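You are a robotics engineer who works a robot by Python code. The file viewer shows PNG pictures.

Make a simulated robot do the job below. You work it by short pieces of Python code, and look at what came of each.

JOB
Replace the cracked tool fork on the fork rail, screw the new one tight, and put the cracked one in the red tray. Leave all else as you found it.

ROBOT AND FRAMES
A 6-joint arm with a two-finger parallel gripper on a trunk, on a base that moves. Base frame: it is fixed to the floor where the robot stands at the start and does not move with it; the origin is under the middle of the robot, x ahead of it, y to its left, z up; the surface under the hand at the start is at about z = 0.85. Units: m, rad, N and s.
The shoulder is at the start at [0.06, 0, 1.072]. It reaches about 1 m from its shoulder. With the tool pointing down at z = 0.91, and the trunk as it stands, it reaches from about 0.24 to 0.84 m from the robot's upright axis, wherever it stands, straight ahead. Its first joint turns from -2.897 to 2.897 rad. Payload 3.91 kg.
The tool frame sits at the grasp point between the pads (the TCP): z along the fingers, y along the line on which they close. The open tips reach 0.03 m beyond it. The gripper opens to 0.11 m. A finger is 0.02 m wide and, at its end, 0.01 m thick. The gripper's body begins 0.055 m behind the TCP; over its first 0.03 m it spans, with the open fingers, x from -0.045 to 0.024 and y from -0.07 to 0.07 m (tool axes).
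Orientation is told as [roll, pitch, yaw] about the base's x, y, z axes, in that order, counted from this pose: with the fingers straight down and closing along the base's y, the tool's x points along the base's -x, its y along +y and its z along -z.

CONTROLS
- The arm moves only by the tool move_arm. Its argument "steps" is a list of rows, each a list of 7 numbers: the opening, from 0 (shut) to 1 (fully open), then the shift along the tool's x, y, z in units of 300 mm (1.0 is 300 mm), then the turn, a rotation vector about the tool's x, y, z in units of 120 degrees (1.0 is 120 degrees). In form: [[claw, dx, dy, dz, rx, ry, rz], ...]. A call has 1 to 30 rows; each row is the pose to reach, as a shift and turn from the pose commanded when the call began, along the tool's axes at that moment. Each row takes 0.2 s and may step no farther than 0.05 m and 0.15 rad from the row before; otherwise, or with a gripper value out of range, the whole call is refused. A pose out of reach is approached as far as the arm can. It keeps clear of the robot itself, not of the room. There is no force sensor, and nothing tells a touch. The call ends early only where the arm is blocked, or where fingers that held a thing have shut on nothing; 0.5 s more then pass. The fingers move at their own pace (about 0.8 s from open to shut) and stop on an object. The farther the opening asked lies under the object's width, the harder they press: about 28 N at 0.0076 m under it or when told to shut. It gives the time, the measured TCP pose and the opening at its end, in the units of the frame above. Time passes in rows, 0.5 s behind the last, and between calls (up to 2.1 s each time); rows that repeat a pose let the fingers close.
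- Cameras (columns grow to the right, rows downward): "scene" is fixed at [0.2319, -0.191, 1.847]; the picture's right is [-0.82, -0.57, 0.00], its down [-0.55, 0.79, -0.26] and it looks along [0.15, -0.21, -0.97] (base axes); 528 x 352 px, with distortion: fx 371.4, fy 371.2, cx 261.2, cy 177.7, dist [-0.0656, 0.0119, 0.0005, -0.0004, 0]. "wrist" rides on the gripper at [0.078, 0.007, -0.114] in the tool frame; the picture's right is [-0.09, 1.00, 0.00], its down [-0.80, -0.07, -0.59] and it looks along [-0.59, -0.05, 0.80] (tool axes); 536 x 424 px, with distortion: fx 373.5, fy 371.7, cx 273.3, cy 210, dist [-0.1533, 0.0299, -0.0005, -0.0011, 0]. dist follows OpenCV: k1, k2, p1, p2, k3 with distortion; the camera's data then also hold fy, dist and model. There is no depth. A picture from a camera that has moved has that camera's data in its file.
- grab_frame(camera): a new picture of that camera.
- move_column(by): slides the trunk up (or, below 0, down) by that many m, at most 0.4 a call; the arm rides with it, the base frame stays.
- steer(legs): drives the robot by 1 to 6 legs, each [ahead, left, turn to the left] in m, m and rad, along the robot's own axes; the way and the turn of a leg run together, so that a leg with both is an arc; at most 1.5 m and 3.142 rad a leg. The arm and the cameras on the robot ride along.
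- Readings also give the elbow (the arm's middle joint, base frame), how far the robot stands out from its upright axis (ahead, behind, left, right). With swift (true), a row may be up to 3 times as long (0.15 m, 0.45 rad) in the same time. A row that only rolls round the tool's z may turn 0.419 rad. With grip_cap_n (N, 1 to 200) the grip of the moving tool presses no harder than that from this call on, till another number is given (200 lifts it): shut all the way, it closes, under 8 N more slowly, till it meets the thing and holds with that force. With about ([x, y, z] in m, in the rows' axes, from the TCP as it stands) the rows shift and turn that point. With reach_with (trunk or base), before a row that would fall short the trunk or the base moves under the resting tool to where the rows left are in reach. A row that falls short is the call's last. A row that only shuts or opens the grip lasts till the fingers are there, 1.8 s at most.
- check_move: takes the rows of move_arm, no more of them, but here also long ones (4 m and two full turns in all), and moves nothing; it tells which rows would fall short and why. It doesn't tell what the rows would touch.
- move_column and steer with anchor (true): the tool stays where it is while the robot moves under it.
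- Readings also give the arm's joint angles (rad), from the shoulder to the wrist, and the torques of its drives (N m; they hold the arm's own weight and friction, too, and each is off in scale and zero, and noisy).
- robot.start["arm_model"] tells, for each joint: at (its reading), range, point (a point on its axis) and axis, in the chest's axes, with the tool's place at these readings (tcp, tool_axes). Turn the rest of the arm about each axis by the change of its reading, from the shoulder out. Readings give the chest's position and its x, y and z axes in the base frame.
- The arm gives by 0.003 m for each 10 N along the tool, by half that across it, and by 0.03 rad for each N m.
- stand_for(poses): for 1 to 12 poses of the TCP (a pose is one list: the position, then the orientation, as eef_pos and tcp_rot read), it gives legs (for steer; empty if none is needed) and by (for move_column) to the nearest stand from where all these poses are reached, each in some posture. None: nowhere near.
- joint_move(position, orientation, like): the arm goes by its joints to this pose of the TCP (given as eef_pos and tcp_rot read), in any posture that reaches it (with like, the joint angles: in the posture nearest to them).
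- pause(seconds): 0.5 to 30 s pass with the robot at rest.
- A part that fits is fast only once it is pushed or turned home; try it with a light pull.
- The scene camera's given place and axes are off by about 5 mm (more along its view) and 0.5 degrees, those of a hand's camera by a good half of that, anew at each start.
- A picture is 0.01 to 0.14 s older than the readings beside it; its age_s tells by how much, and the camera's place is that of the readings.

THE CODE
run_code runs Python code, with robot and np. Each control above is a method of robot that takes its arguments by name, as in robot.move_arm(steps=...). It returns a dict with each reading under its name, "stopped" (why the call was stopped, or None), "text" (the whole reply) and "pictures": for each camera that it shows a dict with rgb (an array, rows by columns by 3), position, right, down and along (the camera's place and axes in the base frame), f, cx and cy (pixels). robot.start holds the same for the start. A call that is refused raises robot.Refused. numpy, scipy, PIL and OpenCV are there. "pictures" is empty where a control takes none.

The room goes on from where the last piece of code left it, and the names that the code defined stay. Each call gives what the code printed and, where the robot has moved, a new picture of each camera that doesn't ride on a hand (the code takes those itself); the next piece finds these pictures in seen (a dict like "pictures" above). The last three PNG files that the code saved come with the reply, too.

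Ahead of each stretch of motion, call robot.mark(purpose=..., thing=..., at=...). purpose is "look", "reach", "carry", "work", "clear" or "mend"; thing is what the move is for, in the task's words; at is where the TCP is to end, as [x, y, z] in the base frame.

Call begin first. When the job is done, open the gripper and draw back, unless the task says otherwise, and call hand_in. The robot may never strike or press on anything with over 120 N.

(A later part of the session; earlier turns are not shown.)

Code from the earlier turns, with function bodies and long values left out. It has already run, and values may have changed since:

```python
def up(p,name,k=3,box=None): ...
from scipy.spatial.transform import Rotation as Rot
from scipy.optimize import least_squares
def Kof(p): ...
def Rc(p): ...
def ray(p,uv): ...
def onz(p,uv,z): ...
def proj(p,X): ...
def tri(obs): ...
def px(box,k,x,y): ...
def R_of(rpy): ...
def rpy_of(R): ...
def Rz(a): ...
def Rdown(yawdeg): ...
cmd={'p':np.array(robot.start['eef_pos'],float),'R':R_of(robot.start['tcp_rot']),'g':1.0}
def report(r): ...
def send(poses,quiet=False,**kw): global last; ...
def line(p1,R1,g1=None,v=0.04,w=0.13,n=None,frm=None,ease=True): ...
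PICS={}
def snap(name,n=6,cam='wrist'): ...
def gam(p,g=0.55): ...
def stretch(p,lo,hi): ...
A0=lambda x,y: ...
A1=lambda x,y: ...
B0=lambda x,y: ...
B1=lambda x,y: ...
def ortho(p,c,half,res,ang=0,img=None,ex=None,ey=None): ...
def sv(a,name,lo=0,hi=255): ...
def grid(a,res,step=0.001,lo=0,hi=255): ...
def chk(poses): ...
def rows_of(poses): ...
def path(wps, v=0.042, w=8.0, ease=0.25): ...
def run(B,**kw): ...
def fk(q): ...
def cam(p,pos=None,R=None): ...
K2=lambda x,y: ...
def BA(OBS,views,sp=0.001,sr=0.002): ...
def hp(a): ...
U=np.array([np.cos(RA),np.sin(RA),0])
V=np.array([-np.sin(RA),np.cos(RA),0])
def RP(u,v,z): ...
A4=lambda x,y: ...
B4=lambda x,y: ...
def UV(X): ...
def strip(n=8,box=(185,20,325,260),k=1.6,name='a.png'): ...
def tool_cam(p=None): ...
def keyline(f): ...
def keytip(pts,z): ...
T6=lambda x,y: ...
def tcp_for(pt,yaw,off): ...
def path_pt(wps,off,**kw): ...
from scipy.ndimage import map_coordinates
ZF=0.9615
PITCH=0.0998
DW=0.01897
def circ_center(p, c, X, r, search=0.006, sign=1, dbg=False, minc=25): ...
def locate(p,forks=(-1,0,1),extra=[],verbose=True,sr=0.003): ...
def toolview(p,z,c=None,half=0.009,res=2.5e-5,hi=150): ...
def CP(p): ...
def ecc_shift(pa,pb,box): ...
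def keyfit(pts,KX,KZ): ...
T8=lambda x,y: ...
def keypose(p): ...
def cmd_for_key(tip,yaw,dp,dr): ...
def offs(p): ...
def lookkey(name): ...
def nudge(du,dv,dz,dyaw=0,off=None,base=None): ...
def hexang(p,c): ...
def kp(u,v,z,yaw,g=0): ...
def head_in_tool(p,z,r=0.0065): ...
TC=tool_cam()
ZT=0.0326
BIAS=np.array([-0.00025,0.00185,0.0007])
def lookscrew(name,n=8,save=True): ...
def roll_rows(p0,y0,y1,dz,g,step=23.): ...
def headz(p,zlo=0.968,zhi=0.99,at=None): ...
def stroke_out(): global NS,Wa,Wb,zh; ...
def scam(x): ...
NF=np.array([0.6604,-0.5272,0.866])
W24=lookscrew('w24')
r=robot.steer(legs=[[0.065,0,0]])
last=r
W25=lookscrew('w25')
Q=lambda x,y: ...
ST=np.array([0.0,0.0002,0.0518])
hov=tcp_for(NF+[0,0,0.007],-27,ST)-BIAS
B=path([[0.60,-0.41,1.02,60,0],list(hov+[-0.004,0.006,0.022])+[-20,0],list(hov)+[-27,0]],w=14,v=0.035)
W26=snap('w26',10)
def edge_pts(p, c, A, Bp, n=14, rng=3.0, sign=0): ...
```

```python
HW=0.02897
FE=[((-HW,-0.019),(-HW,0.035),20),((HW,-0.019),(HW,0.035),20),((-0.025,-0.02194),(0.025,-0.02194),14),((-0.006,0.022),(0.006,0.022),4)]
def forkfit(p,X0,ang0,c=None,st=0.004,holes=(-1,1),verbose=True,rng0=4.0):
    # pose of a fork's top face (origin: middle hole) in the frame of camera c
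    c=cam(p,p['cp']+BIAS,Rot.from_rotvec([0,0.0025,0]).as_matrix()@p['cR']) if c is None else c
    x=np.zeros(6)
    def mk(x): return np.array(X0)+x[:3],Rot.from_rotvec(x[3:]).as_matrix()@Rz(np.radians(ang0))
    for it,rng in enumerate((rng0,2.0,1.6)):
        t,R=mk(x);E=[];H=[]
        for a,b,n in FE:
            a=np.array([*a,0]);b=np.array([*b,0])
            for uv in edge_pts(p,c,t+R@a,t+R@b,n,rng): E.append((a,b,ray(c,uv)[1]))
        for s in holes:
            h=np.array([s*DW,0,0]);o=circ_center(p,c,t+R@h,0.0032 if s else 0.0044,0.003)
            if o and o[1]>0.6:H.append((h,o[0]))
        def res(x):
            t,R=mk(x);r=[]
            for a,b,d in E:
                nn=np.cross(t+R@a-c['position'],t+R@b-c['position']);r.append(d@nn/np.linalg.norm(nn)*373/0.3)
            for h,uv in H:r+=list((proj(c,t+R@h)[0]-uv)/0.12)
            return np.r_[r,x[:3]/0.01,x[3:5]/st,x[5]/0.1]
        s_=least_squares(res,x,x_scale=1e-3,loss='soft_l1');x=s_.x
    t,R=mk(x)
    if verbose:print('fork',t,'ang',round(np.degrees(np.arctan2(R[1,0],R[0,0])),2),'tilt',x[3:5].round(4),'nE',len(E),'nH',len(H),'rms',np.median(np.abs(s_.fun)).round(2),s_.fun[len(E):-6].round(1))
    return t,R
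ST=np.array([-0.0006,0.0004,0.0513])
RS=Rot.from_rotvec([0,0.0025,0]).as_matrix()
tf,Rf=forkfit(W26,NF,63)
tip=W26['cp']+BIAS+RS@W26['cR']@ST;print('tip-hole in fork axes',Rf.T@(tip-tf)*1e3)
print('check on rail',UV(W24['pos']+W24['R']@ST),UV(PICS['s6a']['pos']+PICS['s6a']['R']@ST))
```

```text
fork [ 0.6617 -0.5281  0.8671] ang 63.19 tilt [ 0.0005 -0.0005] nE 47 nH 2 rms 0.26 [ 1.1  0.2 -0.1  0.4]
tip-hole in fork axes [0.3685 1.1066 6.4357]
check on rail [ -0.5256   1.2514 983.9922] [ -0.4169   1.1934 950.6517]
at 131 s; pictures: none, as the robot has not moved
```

```python
t=cmd['p']+Rf@np.array([-0.00037,-0.0012,0]);t[2]=cmd['p'][2]
run([list(t-[0,0,dz])+[-27,0] for dz in(0.003,0.0058)])
def lookins(name):
    global tf,Rf
    p=snap(name,8);tf,Rf=forkfit(p,tf,63.2);tip=p['cp']+BIAS+RS@p['cR']@ST;print('tip-hole in fork axes',(Rf.T@(tip-tf)*1e3).round(2));up(gam(p,0.6),'b.png',12,(245,105,305,190));return p
W27=lookins('w27')
```

```text
t 131.6 pos [0.6617, -0.5296, 0.9164] err mm [ 0.2  0.5 -1.9] rot err [-0.0027  0.0014  0.0002] w 0.0116 stopped None
   q [0.689, 1.309, 0.0, 0.426, -0.005, 1.407, -0.218] tau [-0.31, -34.07, -0.15, -7.99, -1.09, 0.0, -0.09]
fork [ 0.6622 -0.5277  0.867 ] ang 63.13 tilt [ 0.0018 -0.0012] nE 44 nH 2 rms 0.25 [ 2.7  0.2  0.3 -0.1]
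tip-hole in fork axes [-0.6   0.12  0.75]
at 132 s; pictures: scene, b.png
```

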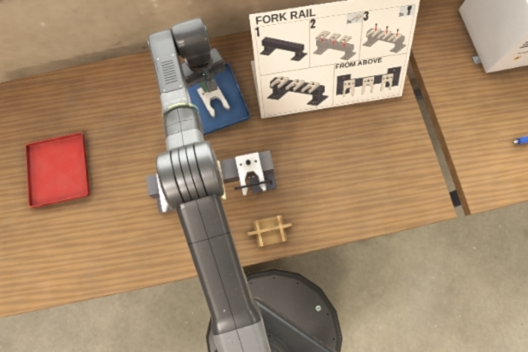

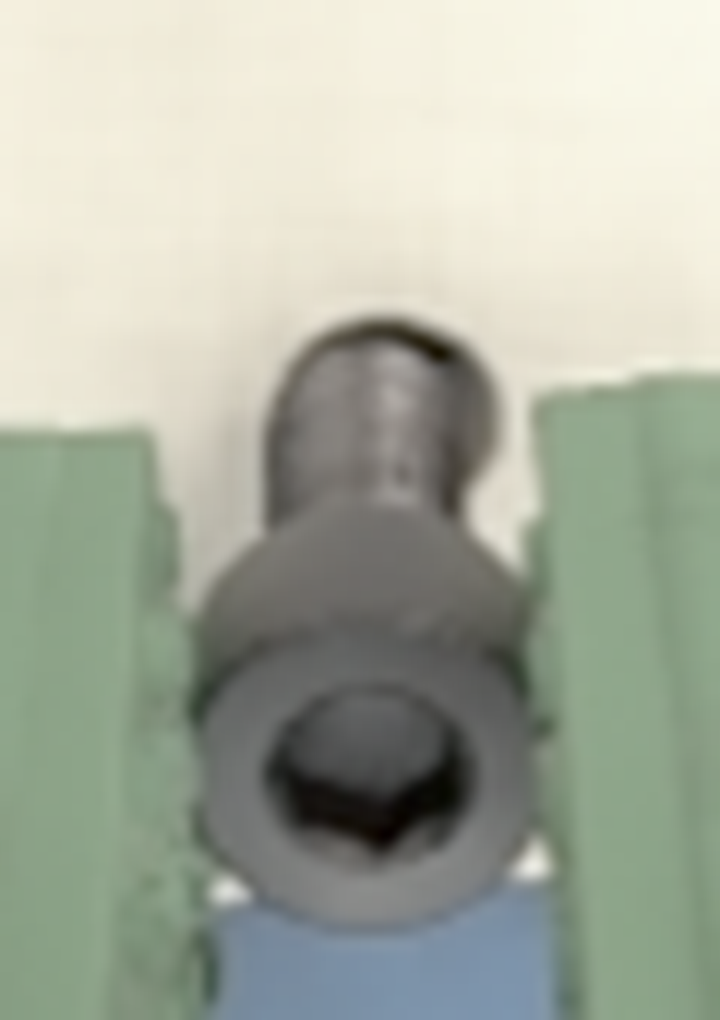

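```python
t=cmd['p']+Rf@np.array([0.00045,0,0]);t[2]=cmd['p'][2]
run([list(t-[0,0,dz])+[-27,0] for dz in(0.0002,0.0015,0.0035)])
W28=lookins('w28')
```

```text
t 132.5 pos [0.6623, -0.5291, 0.9136] err mm [ 0.6  0.6 -1.2] rot err [-0.0027  0.0014  0.0002] w 0.0116 stopped None
   q [0.688, 1.311, 0.0, 0.431, -0.005, 1.4, -0.218] tau [-0.42, -34.57, -0.08, -7.82, -1.25, 0.0, -0.02]
fork [ 0.6626 -0.5278  0.8668] ang 63.16 tilt [0.0018 0.0024] nE 45 nH 2 rms 0.31 [ 4.7 -0.4 -2.  -0.2]
tip-hole in fork axes [-0.22  0.52 -2.59]
at 133 s; pictures: scene, b.png
```

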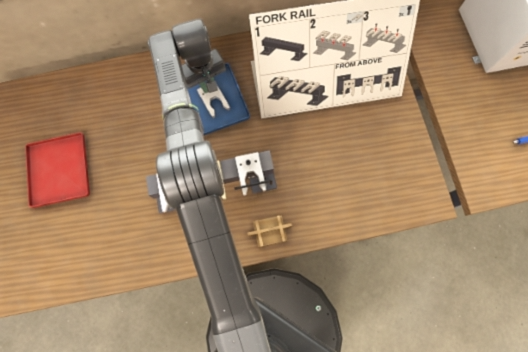

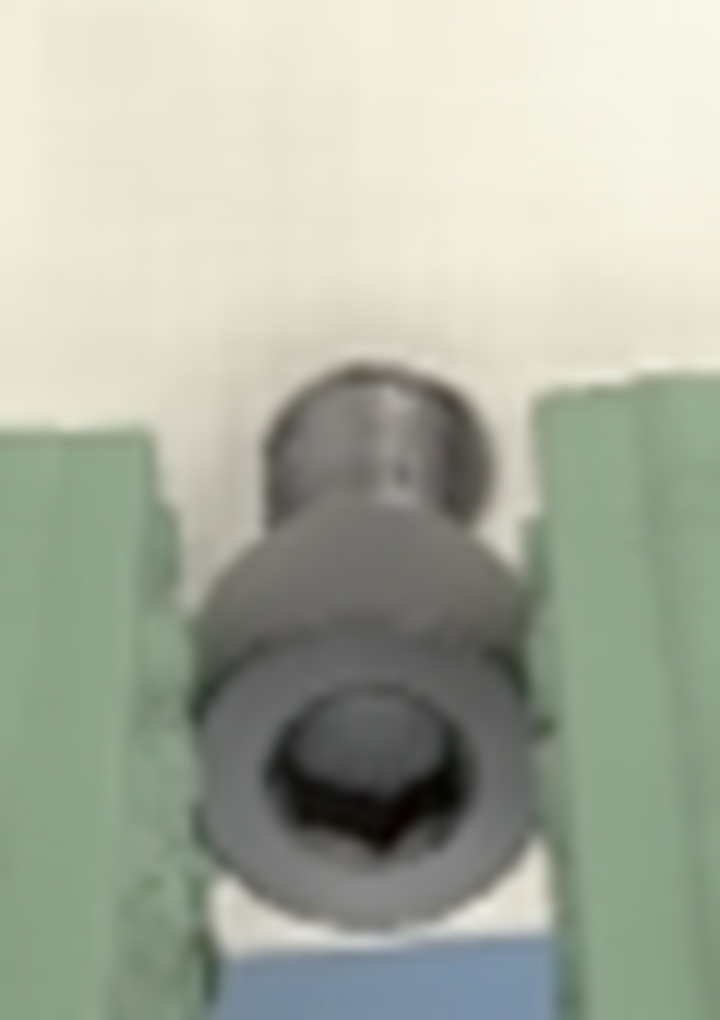

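```python
t=cmd['p']+Rf@np.array([0.0002,-0.0004,0]);t[2]=cmd['p'][2]
run([list(t-[0,0,dz])+[-27,0] for dz in(0.003,0.008,0.0108)]+[list(t-[0,0,0.0108])+[-27,0.22]])
W29=snap('w29',6);up(W29,'b.png',1.5)
NFc=dict(t=tf.copy(),R=Rf.copy())
FY=-43.55
g=RP(0,0.012,0.950+ZT)-BIAS
t=cmd['p'].copy()
robot.mark(purpose='reach',thing='cracked tool fork',at=g.tolist())
B=path([list(t+[0,0,0.025])+[-27,0.28],list(RP(-0.015,-0.15,1.0))+[-35,0.55],list(RP(0,-0.03,1.025))+[-42,0.69],list(g+[0,0,0.022])+[FY,0.69]],v=0.038)
run(B)
W30=lookscrew('w30')
```

```text
t 134.0 pos [0.662, -0.528, 0.9038] err mm [-0.1  1.7 -0.2] rot err [-0.0018  0.0031  0.0002] w 0.025 stopped None
   q [0.688, 1.325, 0.0, 0.431, -0.005, 1.386, -0.216] tau [-0.68, -33.78, -0.32, -7.72, -1.15, 0.03, -0.04]
t 137.0 pos [0.4826, -0.3124, 1.0047] err mm [-0.1 -0.1  0.8] rot err [0.0034 0.0036 0.0041] w 0.0767 stopped None
   q [0.576, 0.602, 0.0, 1.571, 0.002, 0.974, 0.18] tau [-0.95, -19.16, -0.01, -6.52, -0.96, 0.2, -0.09]
n 6 res px [ 0.05 -0.07 -0.2   0.    0.06  0.16  0.12  0.02 -0.25 -0.07  0.05 -0.01] 
  true-cmd mm [-0.52  1.02 -0.06] rot [-0.0004  0.0031  0.0006]
  tips centre [ -0.87  11.69 971.24]
at 137 s; pictures: scene, b.png, a.png
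```

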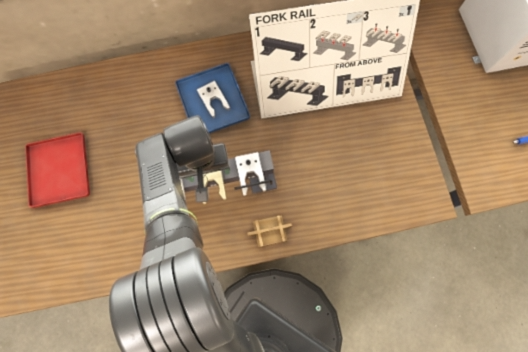

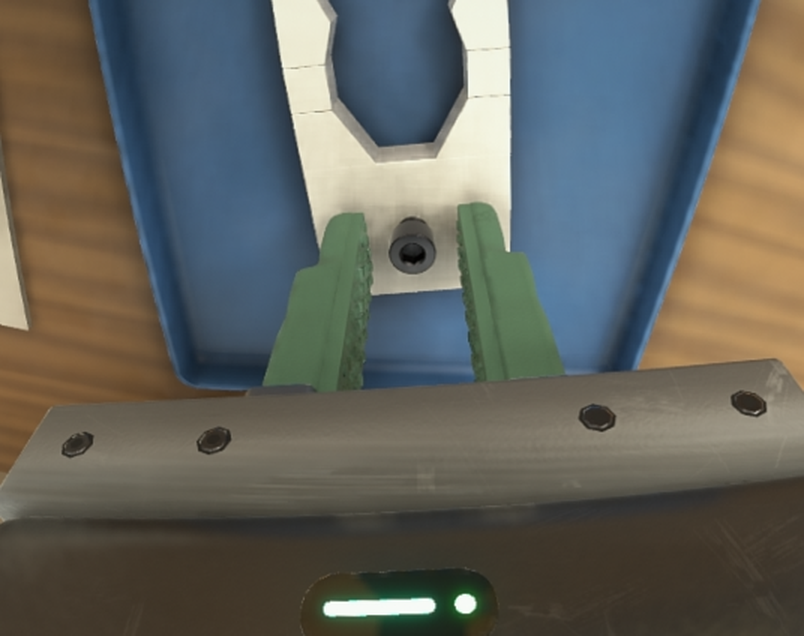

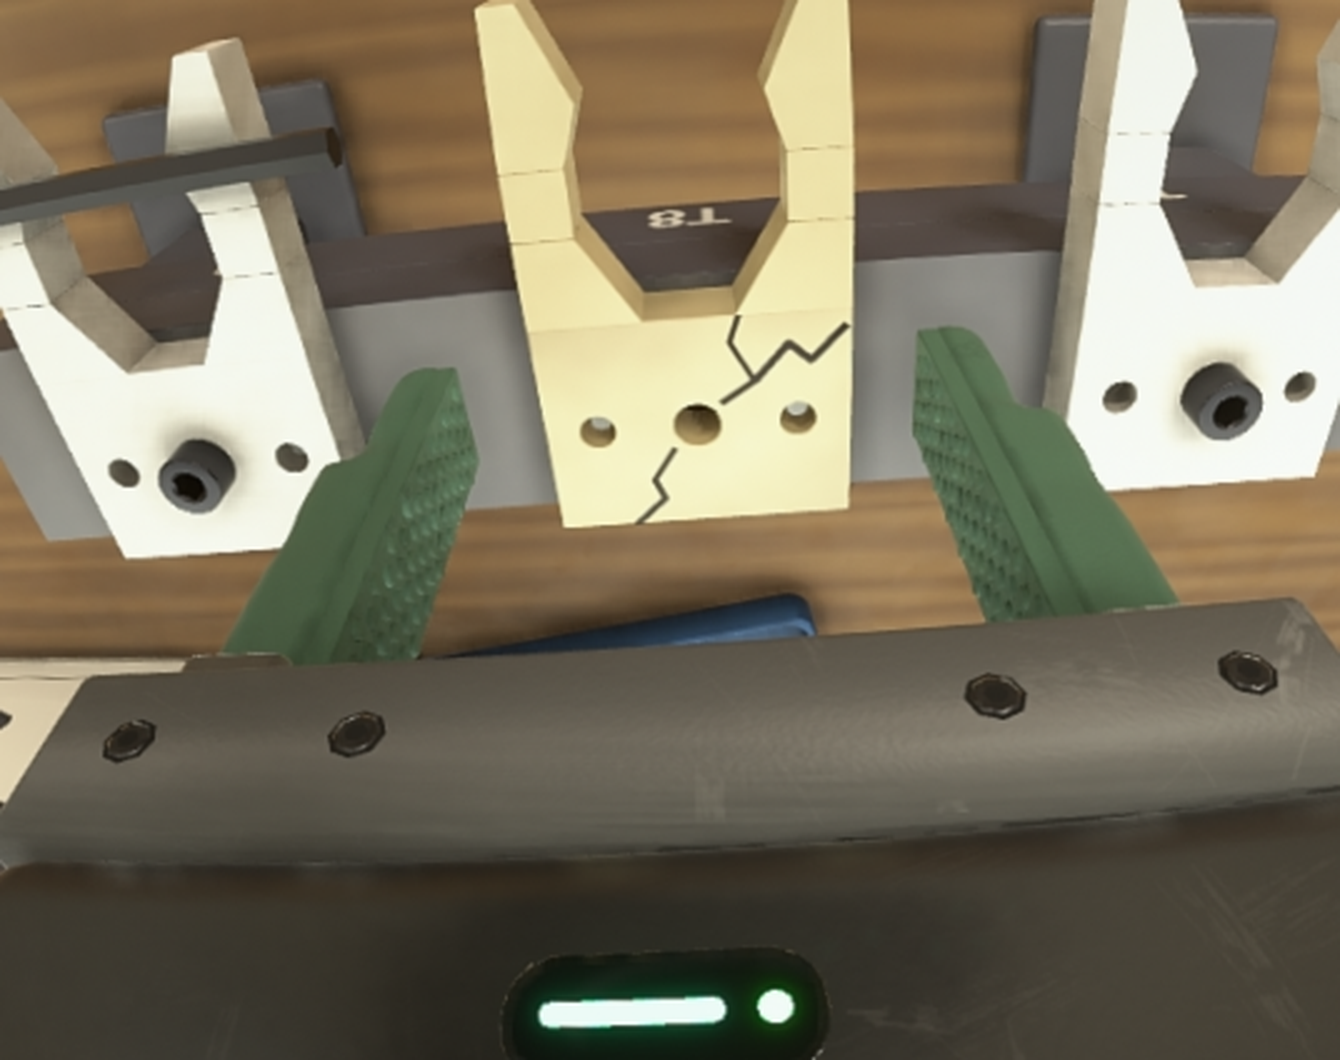

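```python
BIAS=np.array([-0.0005,0.0011,0.0002])
g=RP(0,0.009,0.950+ZT)-BIAS
robot.mark(purpose='reach',thing='cracked tool fork',at=g.tolist())
run([list(g+[0,0,0.010])+[FY,0.66],list(g)+[FY,0.62],list(g)+[FY,0.0]])
W31=lookscrew('w31',save=False);up(W31,'b.png',2)
forkfit(W31,RP(0,0,ZF),46.45,c=CP(W31))
robot.mark(purpose='carry',thing='cracked tool fork',at=[0.875,-0.105,0.887])
run([list(g+[0,0,dz])+[FY,0] for dz in(0.002,0.006,0.012,0.02,0.028)])
W32=snap('w32',8);locate(W32,forks=(-1,1));up(W32,'a.png',2.5)
```

```text
t 138.6 pos [0.4871, -0.3137, 0.9833] err mm [ 2.  -0.1  0.9] rot err [0.0034 0.0036 0.0041] w 0.0571 stopped None
   q [0.574, 0.642, 0.0, 1.58, 0.0, 0.923, 0.183] tau [-0.53, -19.88, -0.55, -5.82, -0.98, 0.14, -0.07]
n 5 res px [-0.05  0.01  0.18  0.23 -0.04 -0.35 -0.09 -0.36  0.06  0.67] 
  true-cmd mm [-0.13  0.52 -0.1 ] rot [0.0018 0.001  0.005 ]
  tips centre [ -0.15   8.39 949.7 ]
fork [ 0.4913 -0.3189  0.9614] ang 46.41 tilt [-0.0005  0.0001] nE 45 nH 2 rms 0.28 [ 1.3  0.1 -0.4  0.4]
t 140.0 pos [0.4858, -0.3128, 1.0113] err mm [0.7 0.8 0.9] rot err [0.0028 0.0029 0.0041] w 0.0571 stopped None
   q [0.574, 0.593, 0.0, 1.557, 0.0, 0.995, 0.183] tau [-0.02, -19.56, -0.06, -6.26, -0.99, 0.16, -0.06]
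n 4 res px [ 0.03 -0.01 -0.03  0.01 -0.02  0.01  0.03 -0.  ] 
  true-cmd mm [-0.49  1.25  1.11] rot [0.0017 0.001  0.0035]
at 140 s; pictures: scene, b.png, a.png
```

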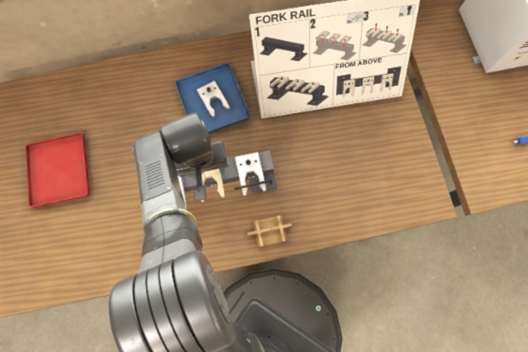

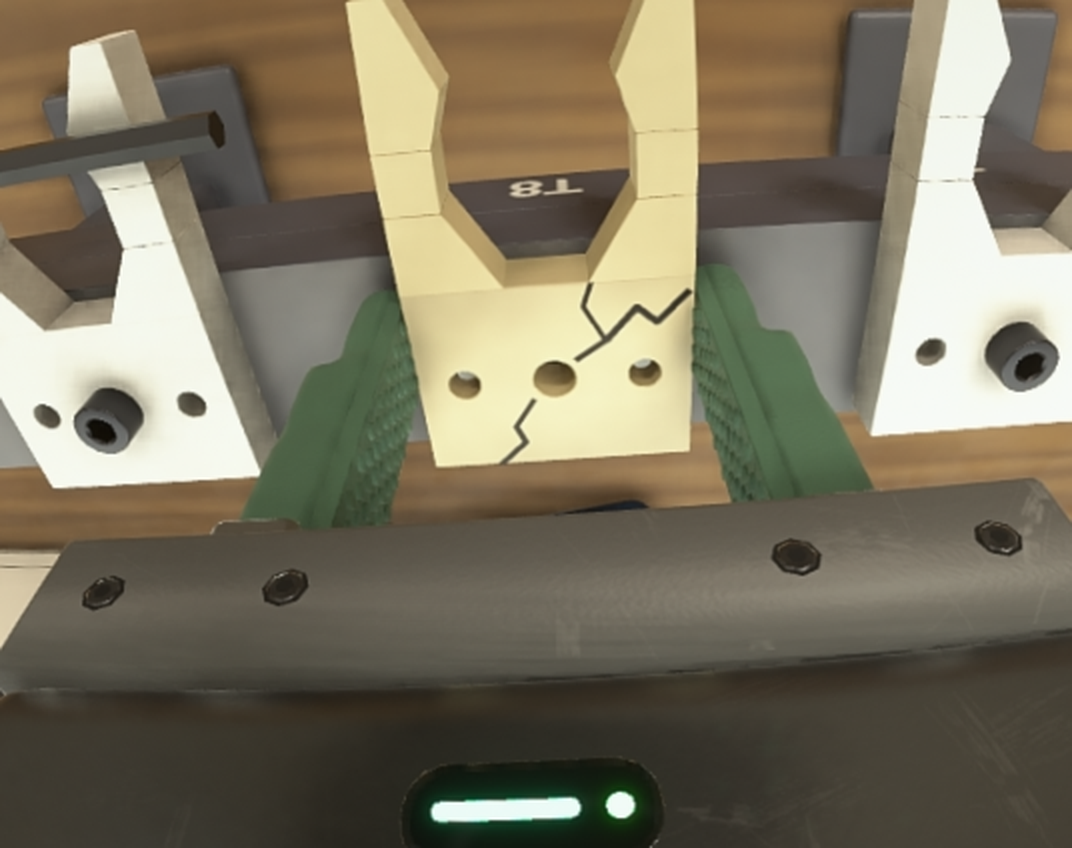

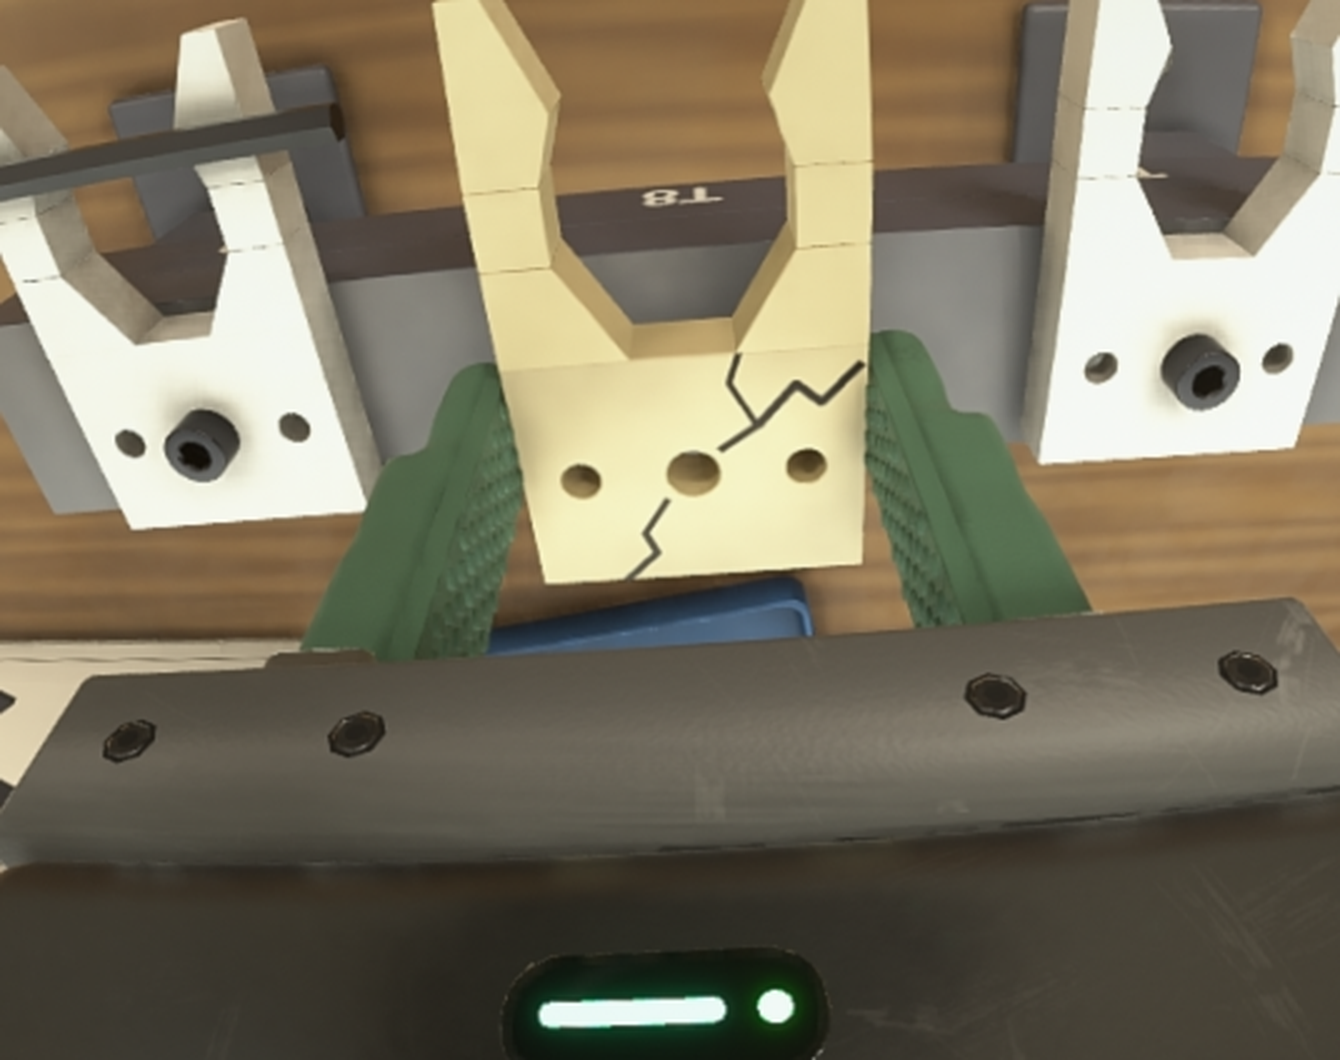

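```python
e=[0.870,-0.112,0.8872]
B=path([list(RP(0.05,0.005,1.03))+[FY,0],list(RP(0.22,-0.04,1.025))+[FY,0],[e[0]-0.008,e[1]-0.005,0.93,FY,0],[e[0],e[1],0.897,FY,0]],v=0.04)
B=np.vstack([B,e+[FY,0]])
chk([(b[:3],Rdown(b[3]),0) for b in B])
robot.mark(purpose='carry',thing='cracked tool fork',at=e)
run(B)
W33=snap('w33',6);up(W33,'a.png',2)
```

```text
every row is in reach
t 143.9 pos [0.8705, -0.1095, 0.8859] err mm [ 0.5  2.5 -1.3] rot err [0.0013 0.0043 0.0041] w 0.0571 stopped None
   q [0.059, 1.349, 0.0, 0.428, 0.002, 1.368, 0.698] tau [-0.4, -34.18, -0.19, -8.81, -1.08, 0.12, -0.1]
at 144 s; pictures: scene, a.png
```

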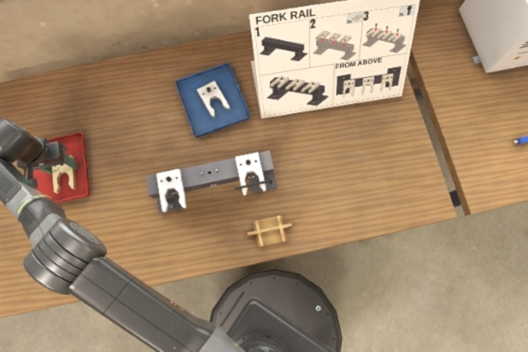

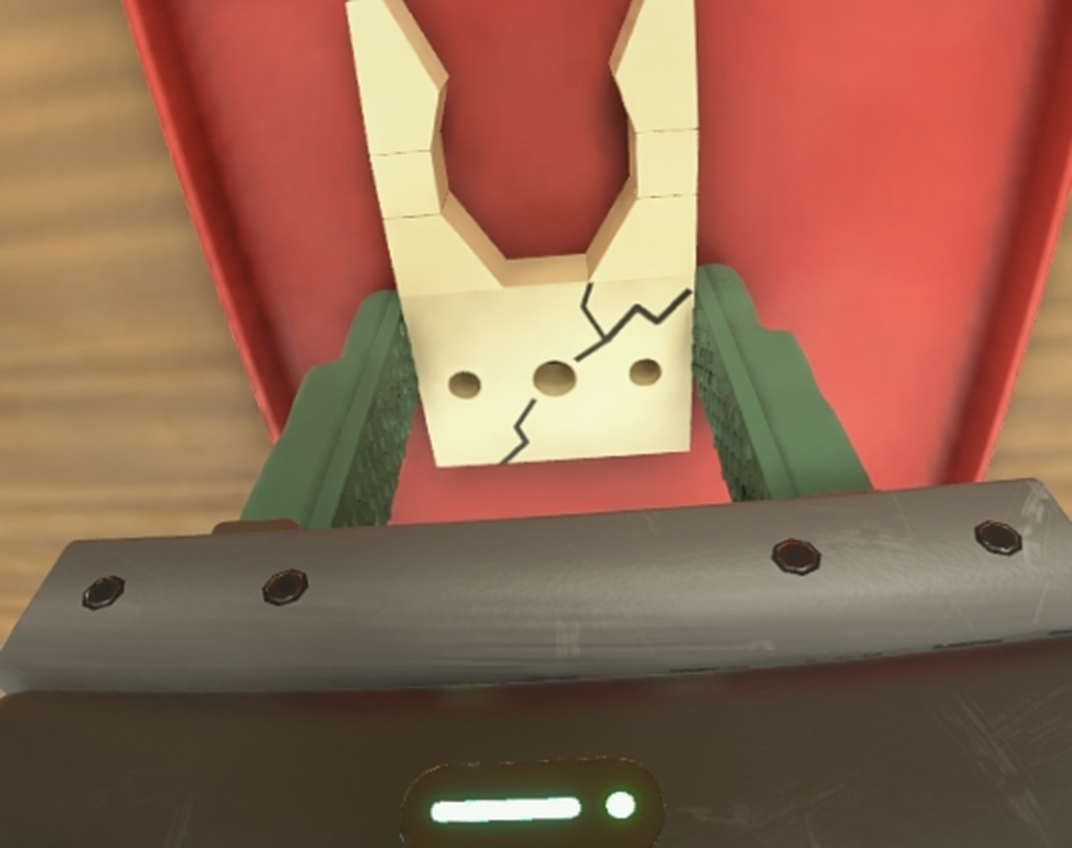

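```python
S3=snap('s3',cam='scene');up(S3,'c.png',7,(140,140,300,225))
t=cmd['p'].copy()
B_OLD=np.array([-0.00025,0.00185,0.0007])
g=np.array([0.6622,-0.5279,0.867])+Rz(np.radians(63.15))@[0,0.009,0]+[0,0,-0.0115+ZT]-B_OLD
robot.mark(purpose='clear',thing='cracked tool fork',at=(t+[0,0,0.04]).tolist())
run([list(t)+[FY,0.68],list(t+[0,0,0.012])+[FY,0.68],list(t+[-0.003,-0.002,0.04])+[FY,0.68]])
robot.mark(purpose='reach',thing='new tool fork',at=g.tolist())
B=path([[0.80,-0.26,0.955,-38,0.69],list(g+[0.015,0.035,0.055])+[-28,0.69],list(g+[0,0,0.022])+[-26.85,0.69]],v=0.044)
run(B)
W34=snap('w34',8);up(W34,'a.png',2.5)
tf,Rf=forkfit(W34,NF+[0.001,-0.001,0],63.15)
```

```text
t 145.4 pos [0.8676, -0.1126, 0.9249] err mm [ 0.6  1.4 -2.3] rot err [0.002  0.005  0.0041] w 0.0751 stopped None
   q [0.065, 1.295, 0.0, 0.431, 0.002, 1.419, 0.693] tau [-1.14, -35.17, -0.49, -7.89, -1.17, 0.11, 0.02]
t 148.7 pos [0.6534, -0.5251, 0.9061] err mm [-1.   0.6 -3.3] rot err [ 0.0013  0.0004 -0.0024] w 0.0751 stopped None
   q [0.691, 1.29, 0.0, 0.492, 0.0, 1.36, -0.222] tau [-0.9, -33.61, -0.42, -7.43, -1.18, 0.05, 0.02]
fork [ 0.6623 -0.5299  0.8675] ang 63.22 tilt [-0.0004  0.0019] nE 58 nH 2 rms 0.29 [ 0.2 -1.   0.3 -0.5]
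at 149 s; pictures: scene, c.png, a.png
```

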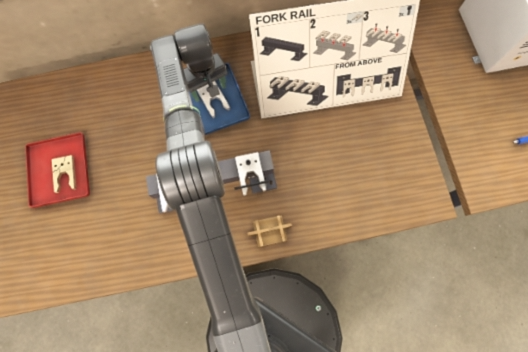

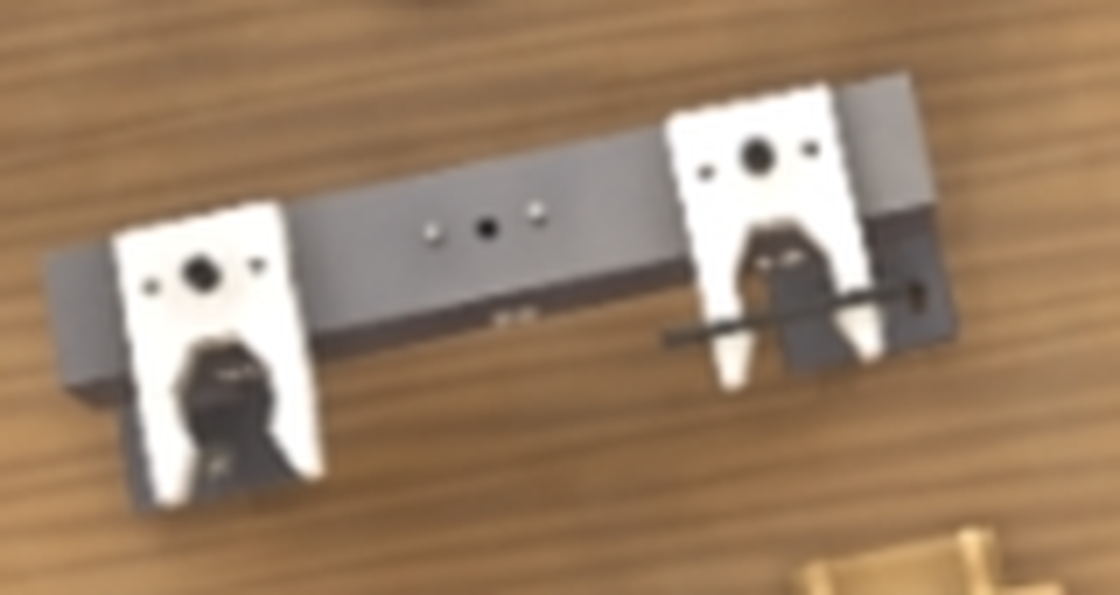

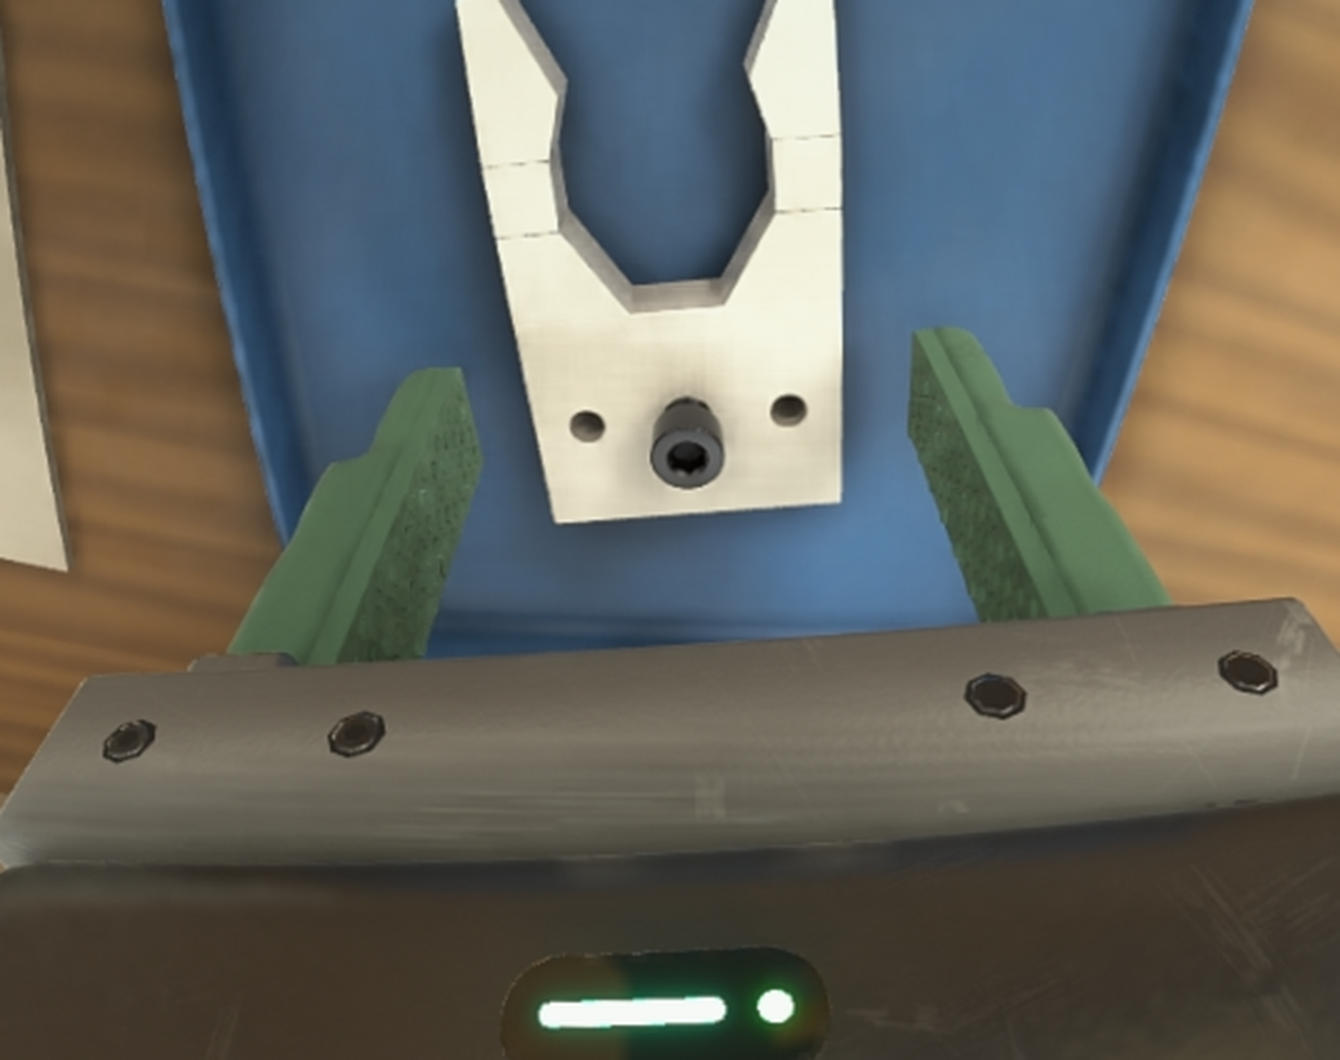

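```python
g=tf+Rf@[0,0.009,0]+[0,0,-0.0112+ZT]-BIAS
robot.mark(purpose='reach',thing='new tool fork',at=g.tolist())
run([list(g+[0,0,0.010])+[-26.8,0.66],list(g)+[-26.8,0.62],list(g)+[-26.8,0.0]])
W35=snap('w35',8);up(W35,'b.png',1.5)
assert 0.054<last['width']<0.06
seat=RP(0,0.009,ZF-0.0112+ZT)-BIAS
robot.mark(purpose='carry',thing='new tool fork',at=seat.tolist())
B=path([list(g+[-0.002,0.002,0.03])+[-27,0],list(RP(-0.018,-0.16,1.015))+[-35,0],list(RP(-0.003,-0.04,1.028))+[-42,0],list(seat+[0,0,0.028])+[FY,0],list(seat+[0,0,0.014])+[FY,0]],v=0.028)
run(B)
W36=snap('w36',12);locate(W36,forks=(-1,1));up(W36,'a.png',2.5)
tf,Rf=forkfit(W36,RP(0,0,ZF+0.014),46.45,c=CP(W36));print(UV(tf))
```

```text
t 150.3 pos [0.6547, -0.5246, 0.8872] err mm [-0.   2.3 -1.5] rot err [ 0.0058  0.0027 -0.0023] w 0.0575 stopped None
   q [0.691, 1.319, 0.0, 0.487, 0.002, 1.339, -0.223] tau [-0.46, -33.01, -0.7, -7.44, -1.2, 0.04, 0.03]
t 153.8 pos [0.4847, -0.311, 0.9967] err mm [-0.4  2.6  0. ] rot err [0.0013 0.0043 0.0011] w 0.0575 stopped None
   q [0.574, 0.616, 0.0, 1.573, -0.003, 0.956, 0.187] tau [-0.23, -20.62, 0.04, -5.7, -0.93, -0.01, -0.09]
n 4 res px [-0.02  0.04  0.02 -0.04 -0.    0.02 -0.   -0.01] 
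  true-cmd mm [-0.58  1.08  0.03] rot [-0.0002  0.0028  0.0013]
fork [ 0.4913 -0.3187  0.9751] ang 46.67 tilt [-0.0042  0.0028] nE 43 nH 2 rms 0.36 [ 1.3 -0.9 -0.6  0.1]
[  0.133   -0.1051 975.1173]
at 154 s; pictures: scene, b.png, a.png
```

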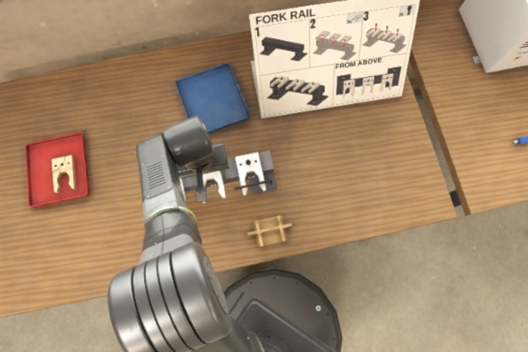

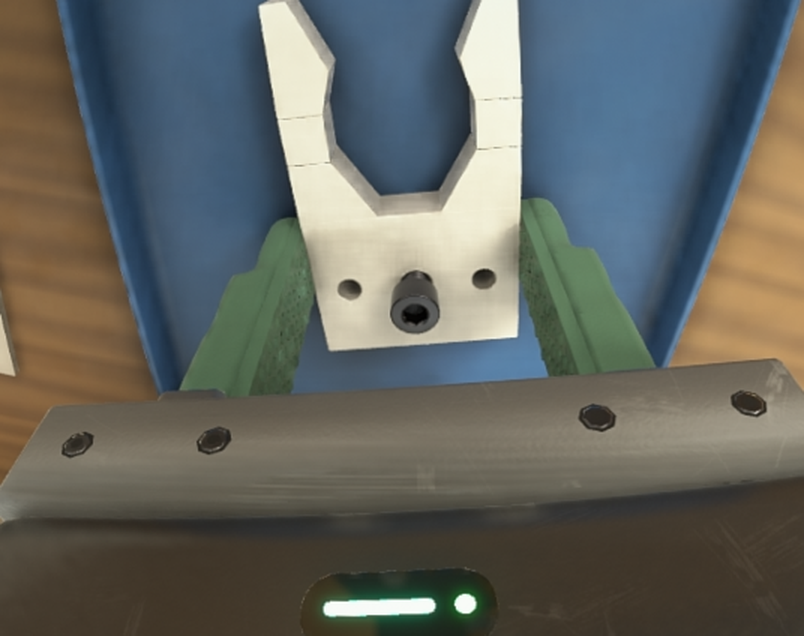

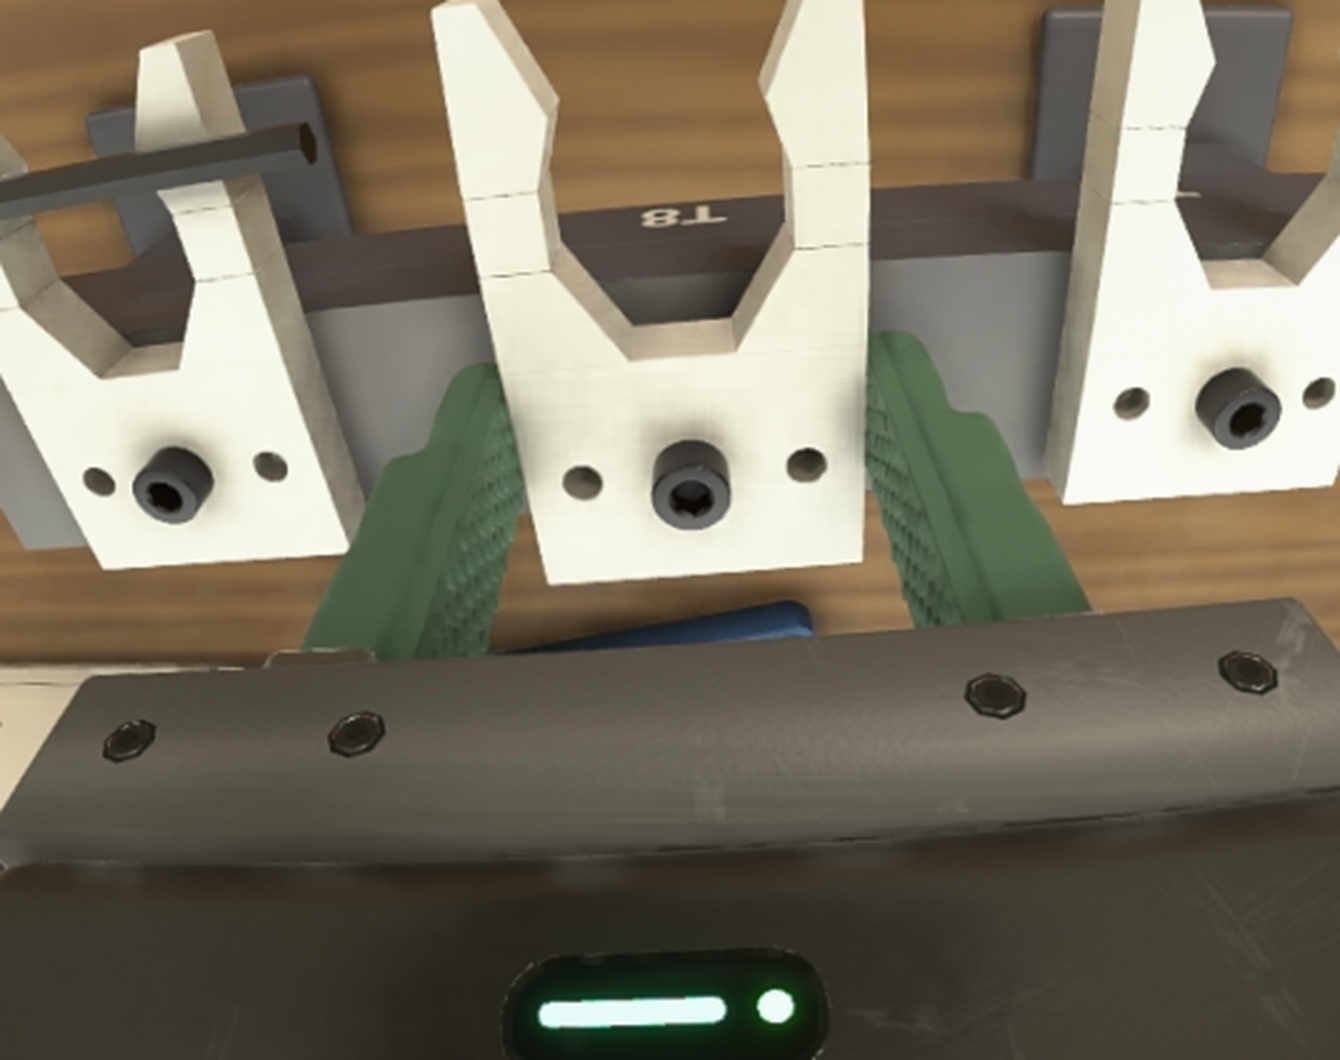

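```python
FY2=FY-0.15
t=cmd['p'].copy()
run([list(t-[0,0,dz])+[FY2,0] for dz in(0.0025,0.0045,0.0062,0.008)])
def lookfork(name,z):
    global tf,Rf
    p=snap(name,10);locate(p,forks=(-1,1));up(p,'a.png',2.5)
    tf,Rf=forkfit(p,RP(0,0,z),46.45,c=CP(p));print(UV(tf));return p
W37=lookfork('w37',ZF+0.006)
```

```text
t 154.9 pos [0.4871, -0.312, 0.9883] err mm [ 2.   1.6 -0.4] rot err [0.0027 0.0057 0.0037] w 0.0575 stopped None
   q [0.574, 0.632, 0.0, 1.576, -0.003, 0.941, 0.188] tau [-0.53, -21.6, -0.29, -6.7, -1.07, -0.12, -0.12]
n 3 res px [-0.01  0.02  0.01 -0.02 -0.    0.  ] 
  true-cmd mm [-0.15  1.05  0.63] rot [-0.0001  0.0027  0.0034]
fork [ 0.4917 -0.3187  0.9676] ang 46.65 tilt [-0.0023  0.0035] nE 43 nH 2 rms 0.37 [ 0.9 -0.9 -0.4  0.1]
[  0.4194  -0.4883 967.5566]
at 155 s; pictures: scene, a.png
```

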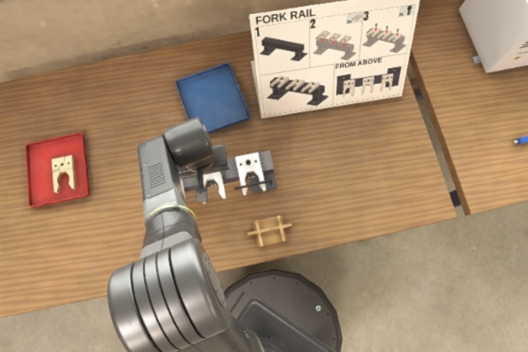

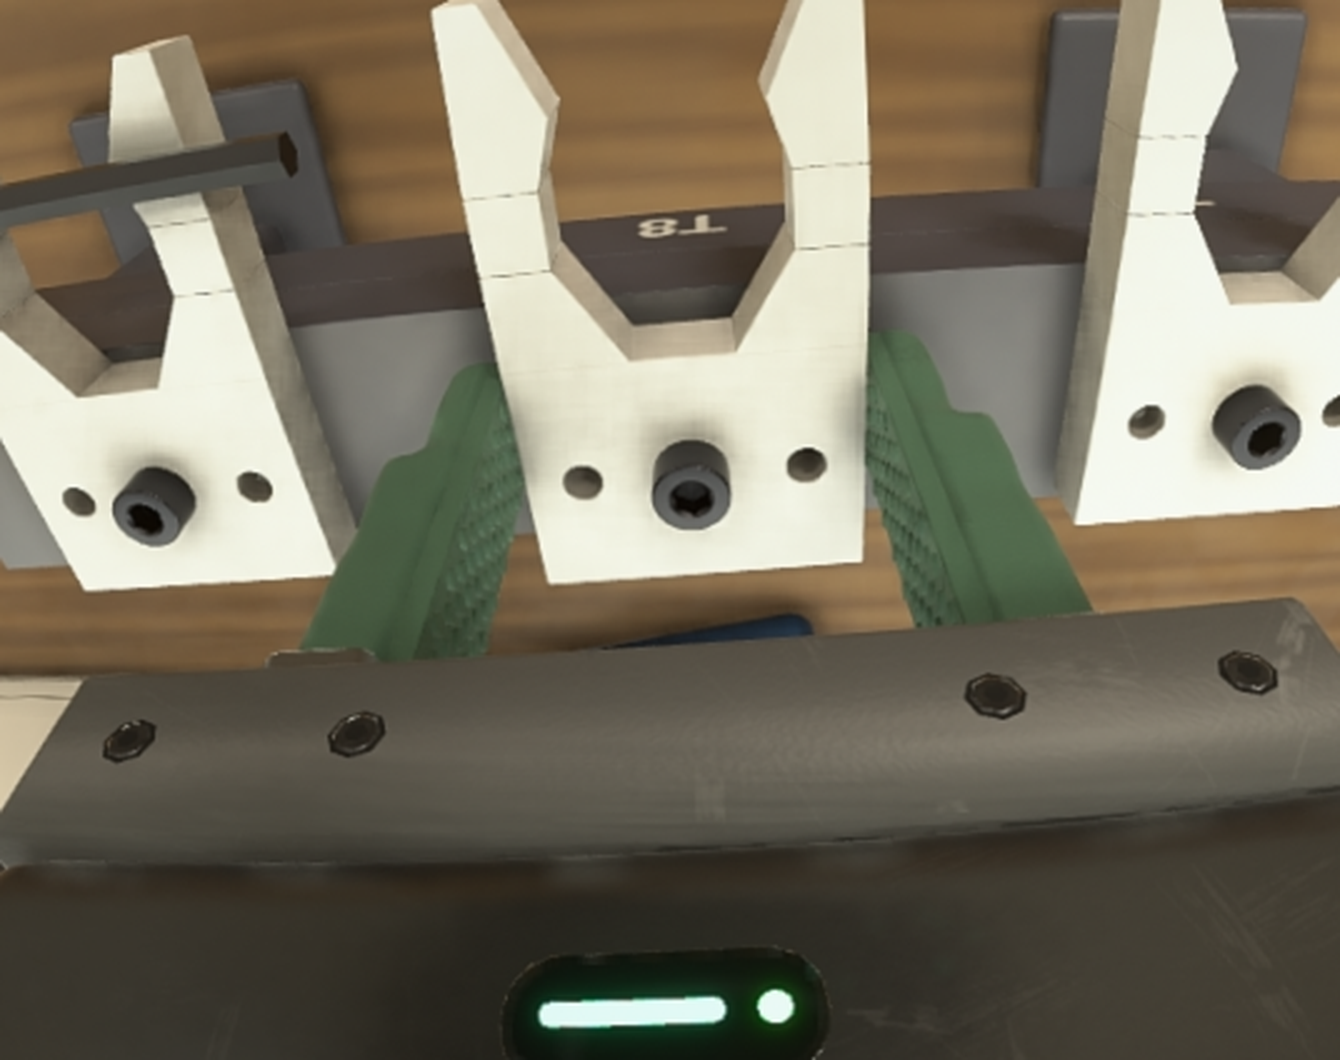

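```python
t=cmd['p']-0.00025*U+0.0003*V
robot.mark(purpose='work',thing='new tool fork onto its dowels',at=(t-[0,0,0.0075]).tolist())
run([list(t-[0,0,dz])+[FY2,0] for dz in(0.0005,0.002,0.004,0.006,0.0075)])
W38=lookfork('w38',ZF+0.0005)
```

```text
t 156.0 pos [0.485, -0.313, 0.9824] err mm [0.3 0.6 1.2] rot err [-0.      0.0014  0.0037] w 0.0575 stopped None
   q [0.574, 0.639, 0.0, 1.583, -0.002, 0.92, 0.185] tau [-0.23, -18.4, -0.24, -5.06, -0.79, 0.12, -0.16]
n 3 res px [-0.02 -0.04  0.01  0.06  0.   -0.01] 
  true-cmd mm [-0.42  0.8   2.04] rot [-0.0003  0.0028  0.0045]
fork [ 0.4911 -0.3189  0.9615] ang 46.7 tilt [-0.0021  0.004 ] nE 42 nH 2 rms 0.34 [ 1.1 -0.9 -0.7  0.2]
[ -0.2093  -0.1395 961.4957]
at 156 s; pictures: scene, a.png
```

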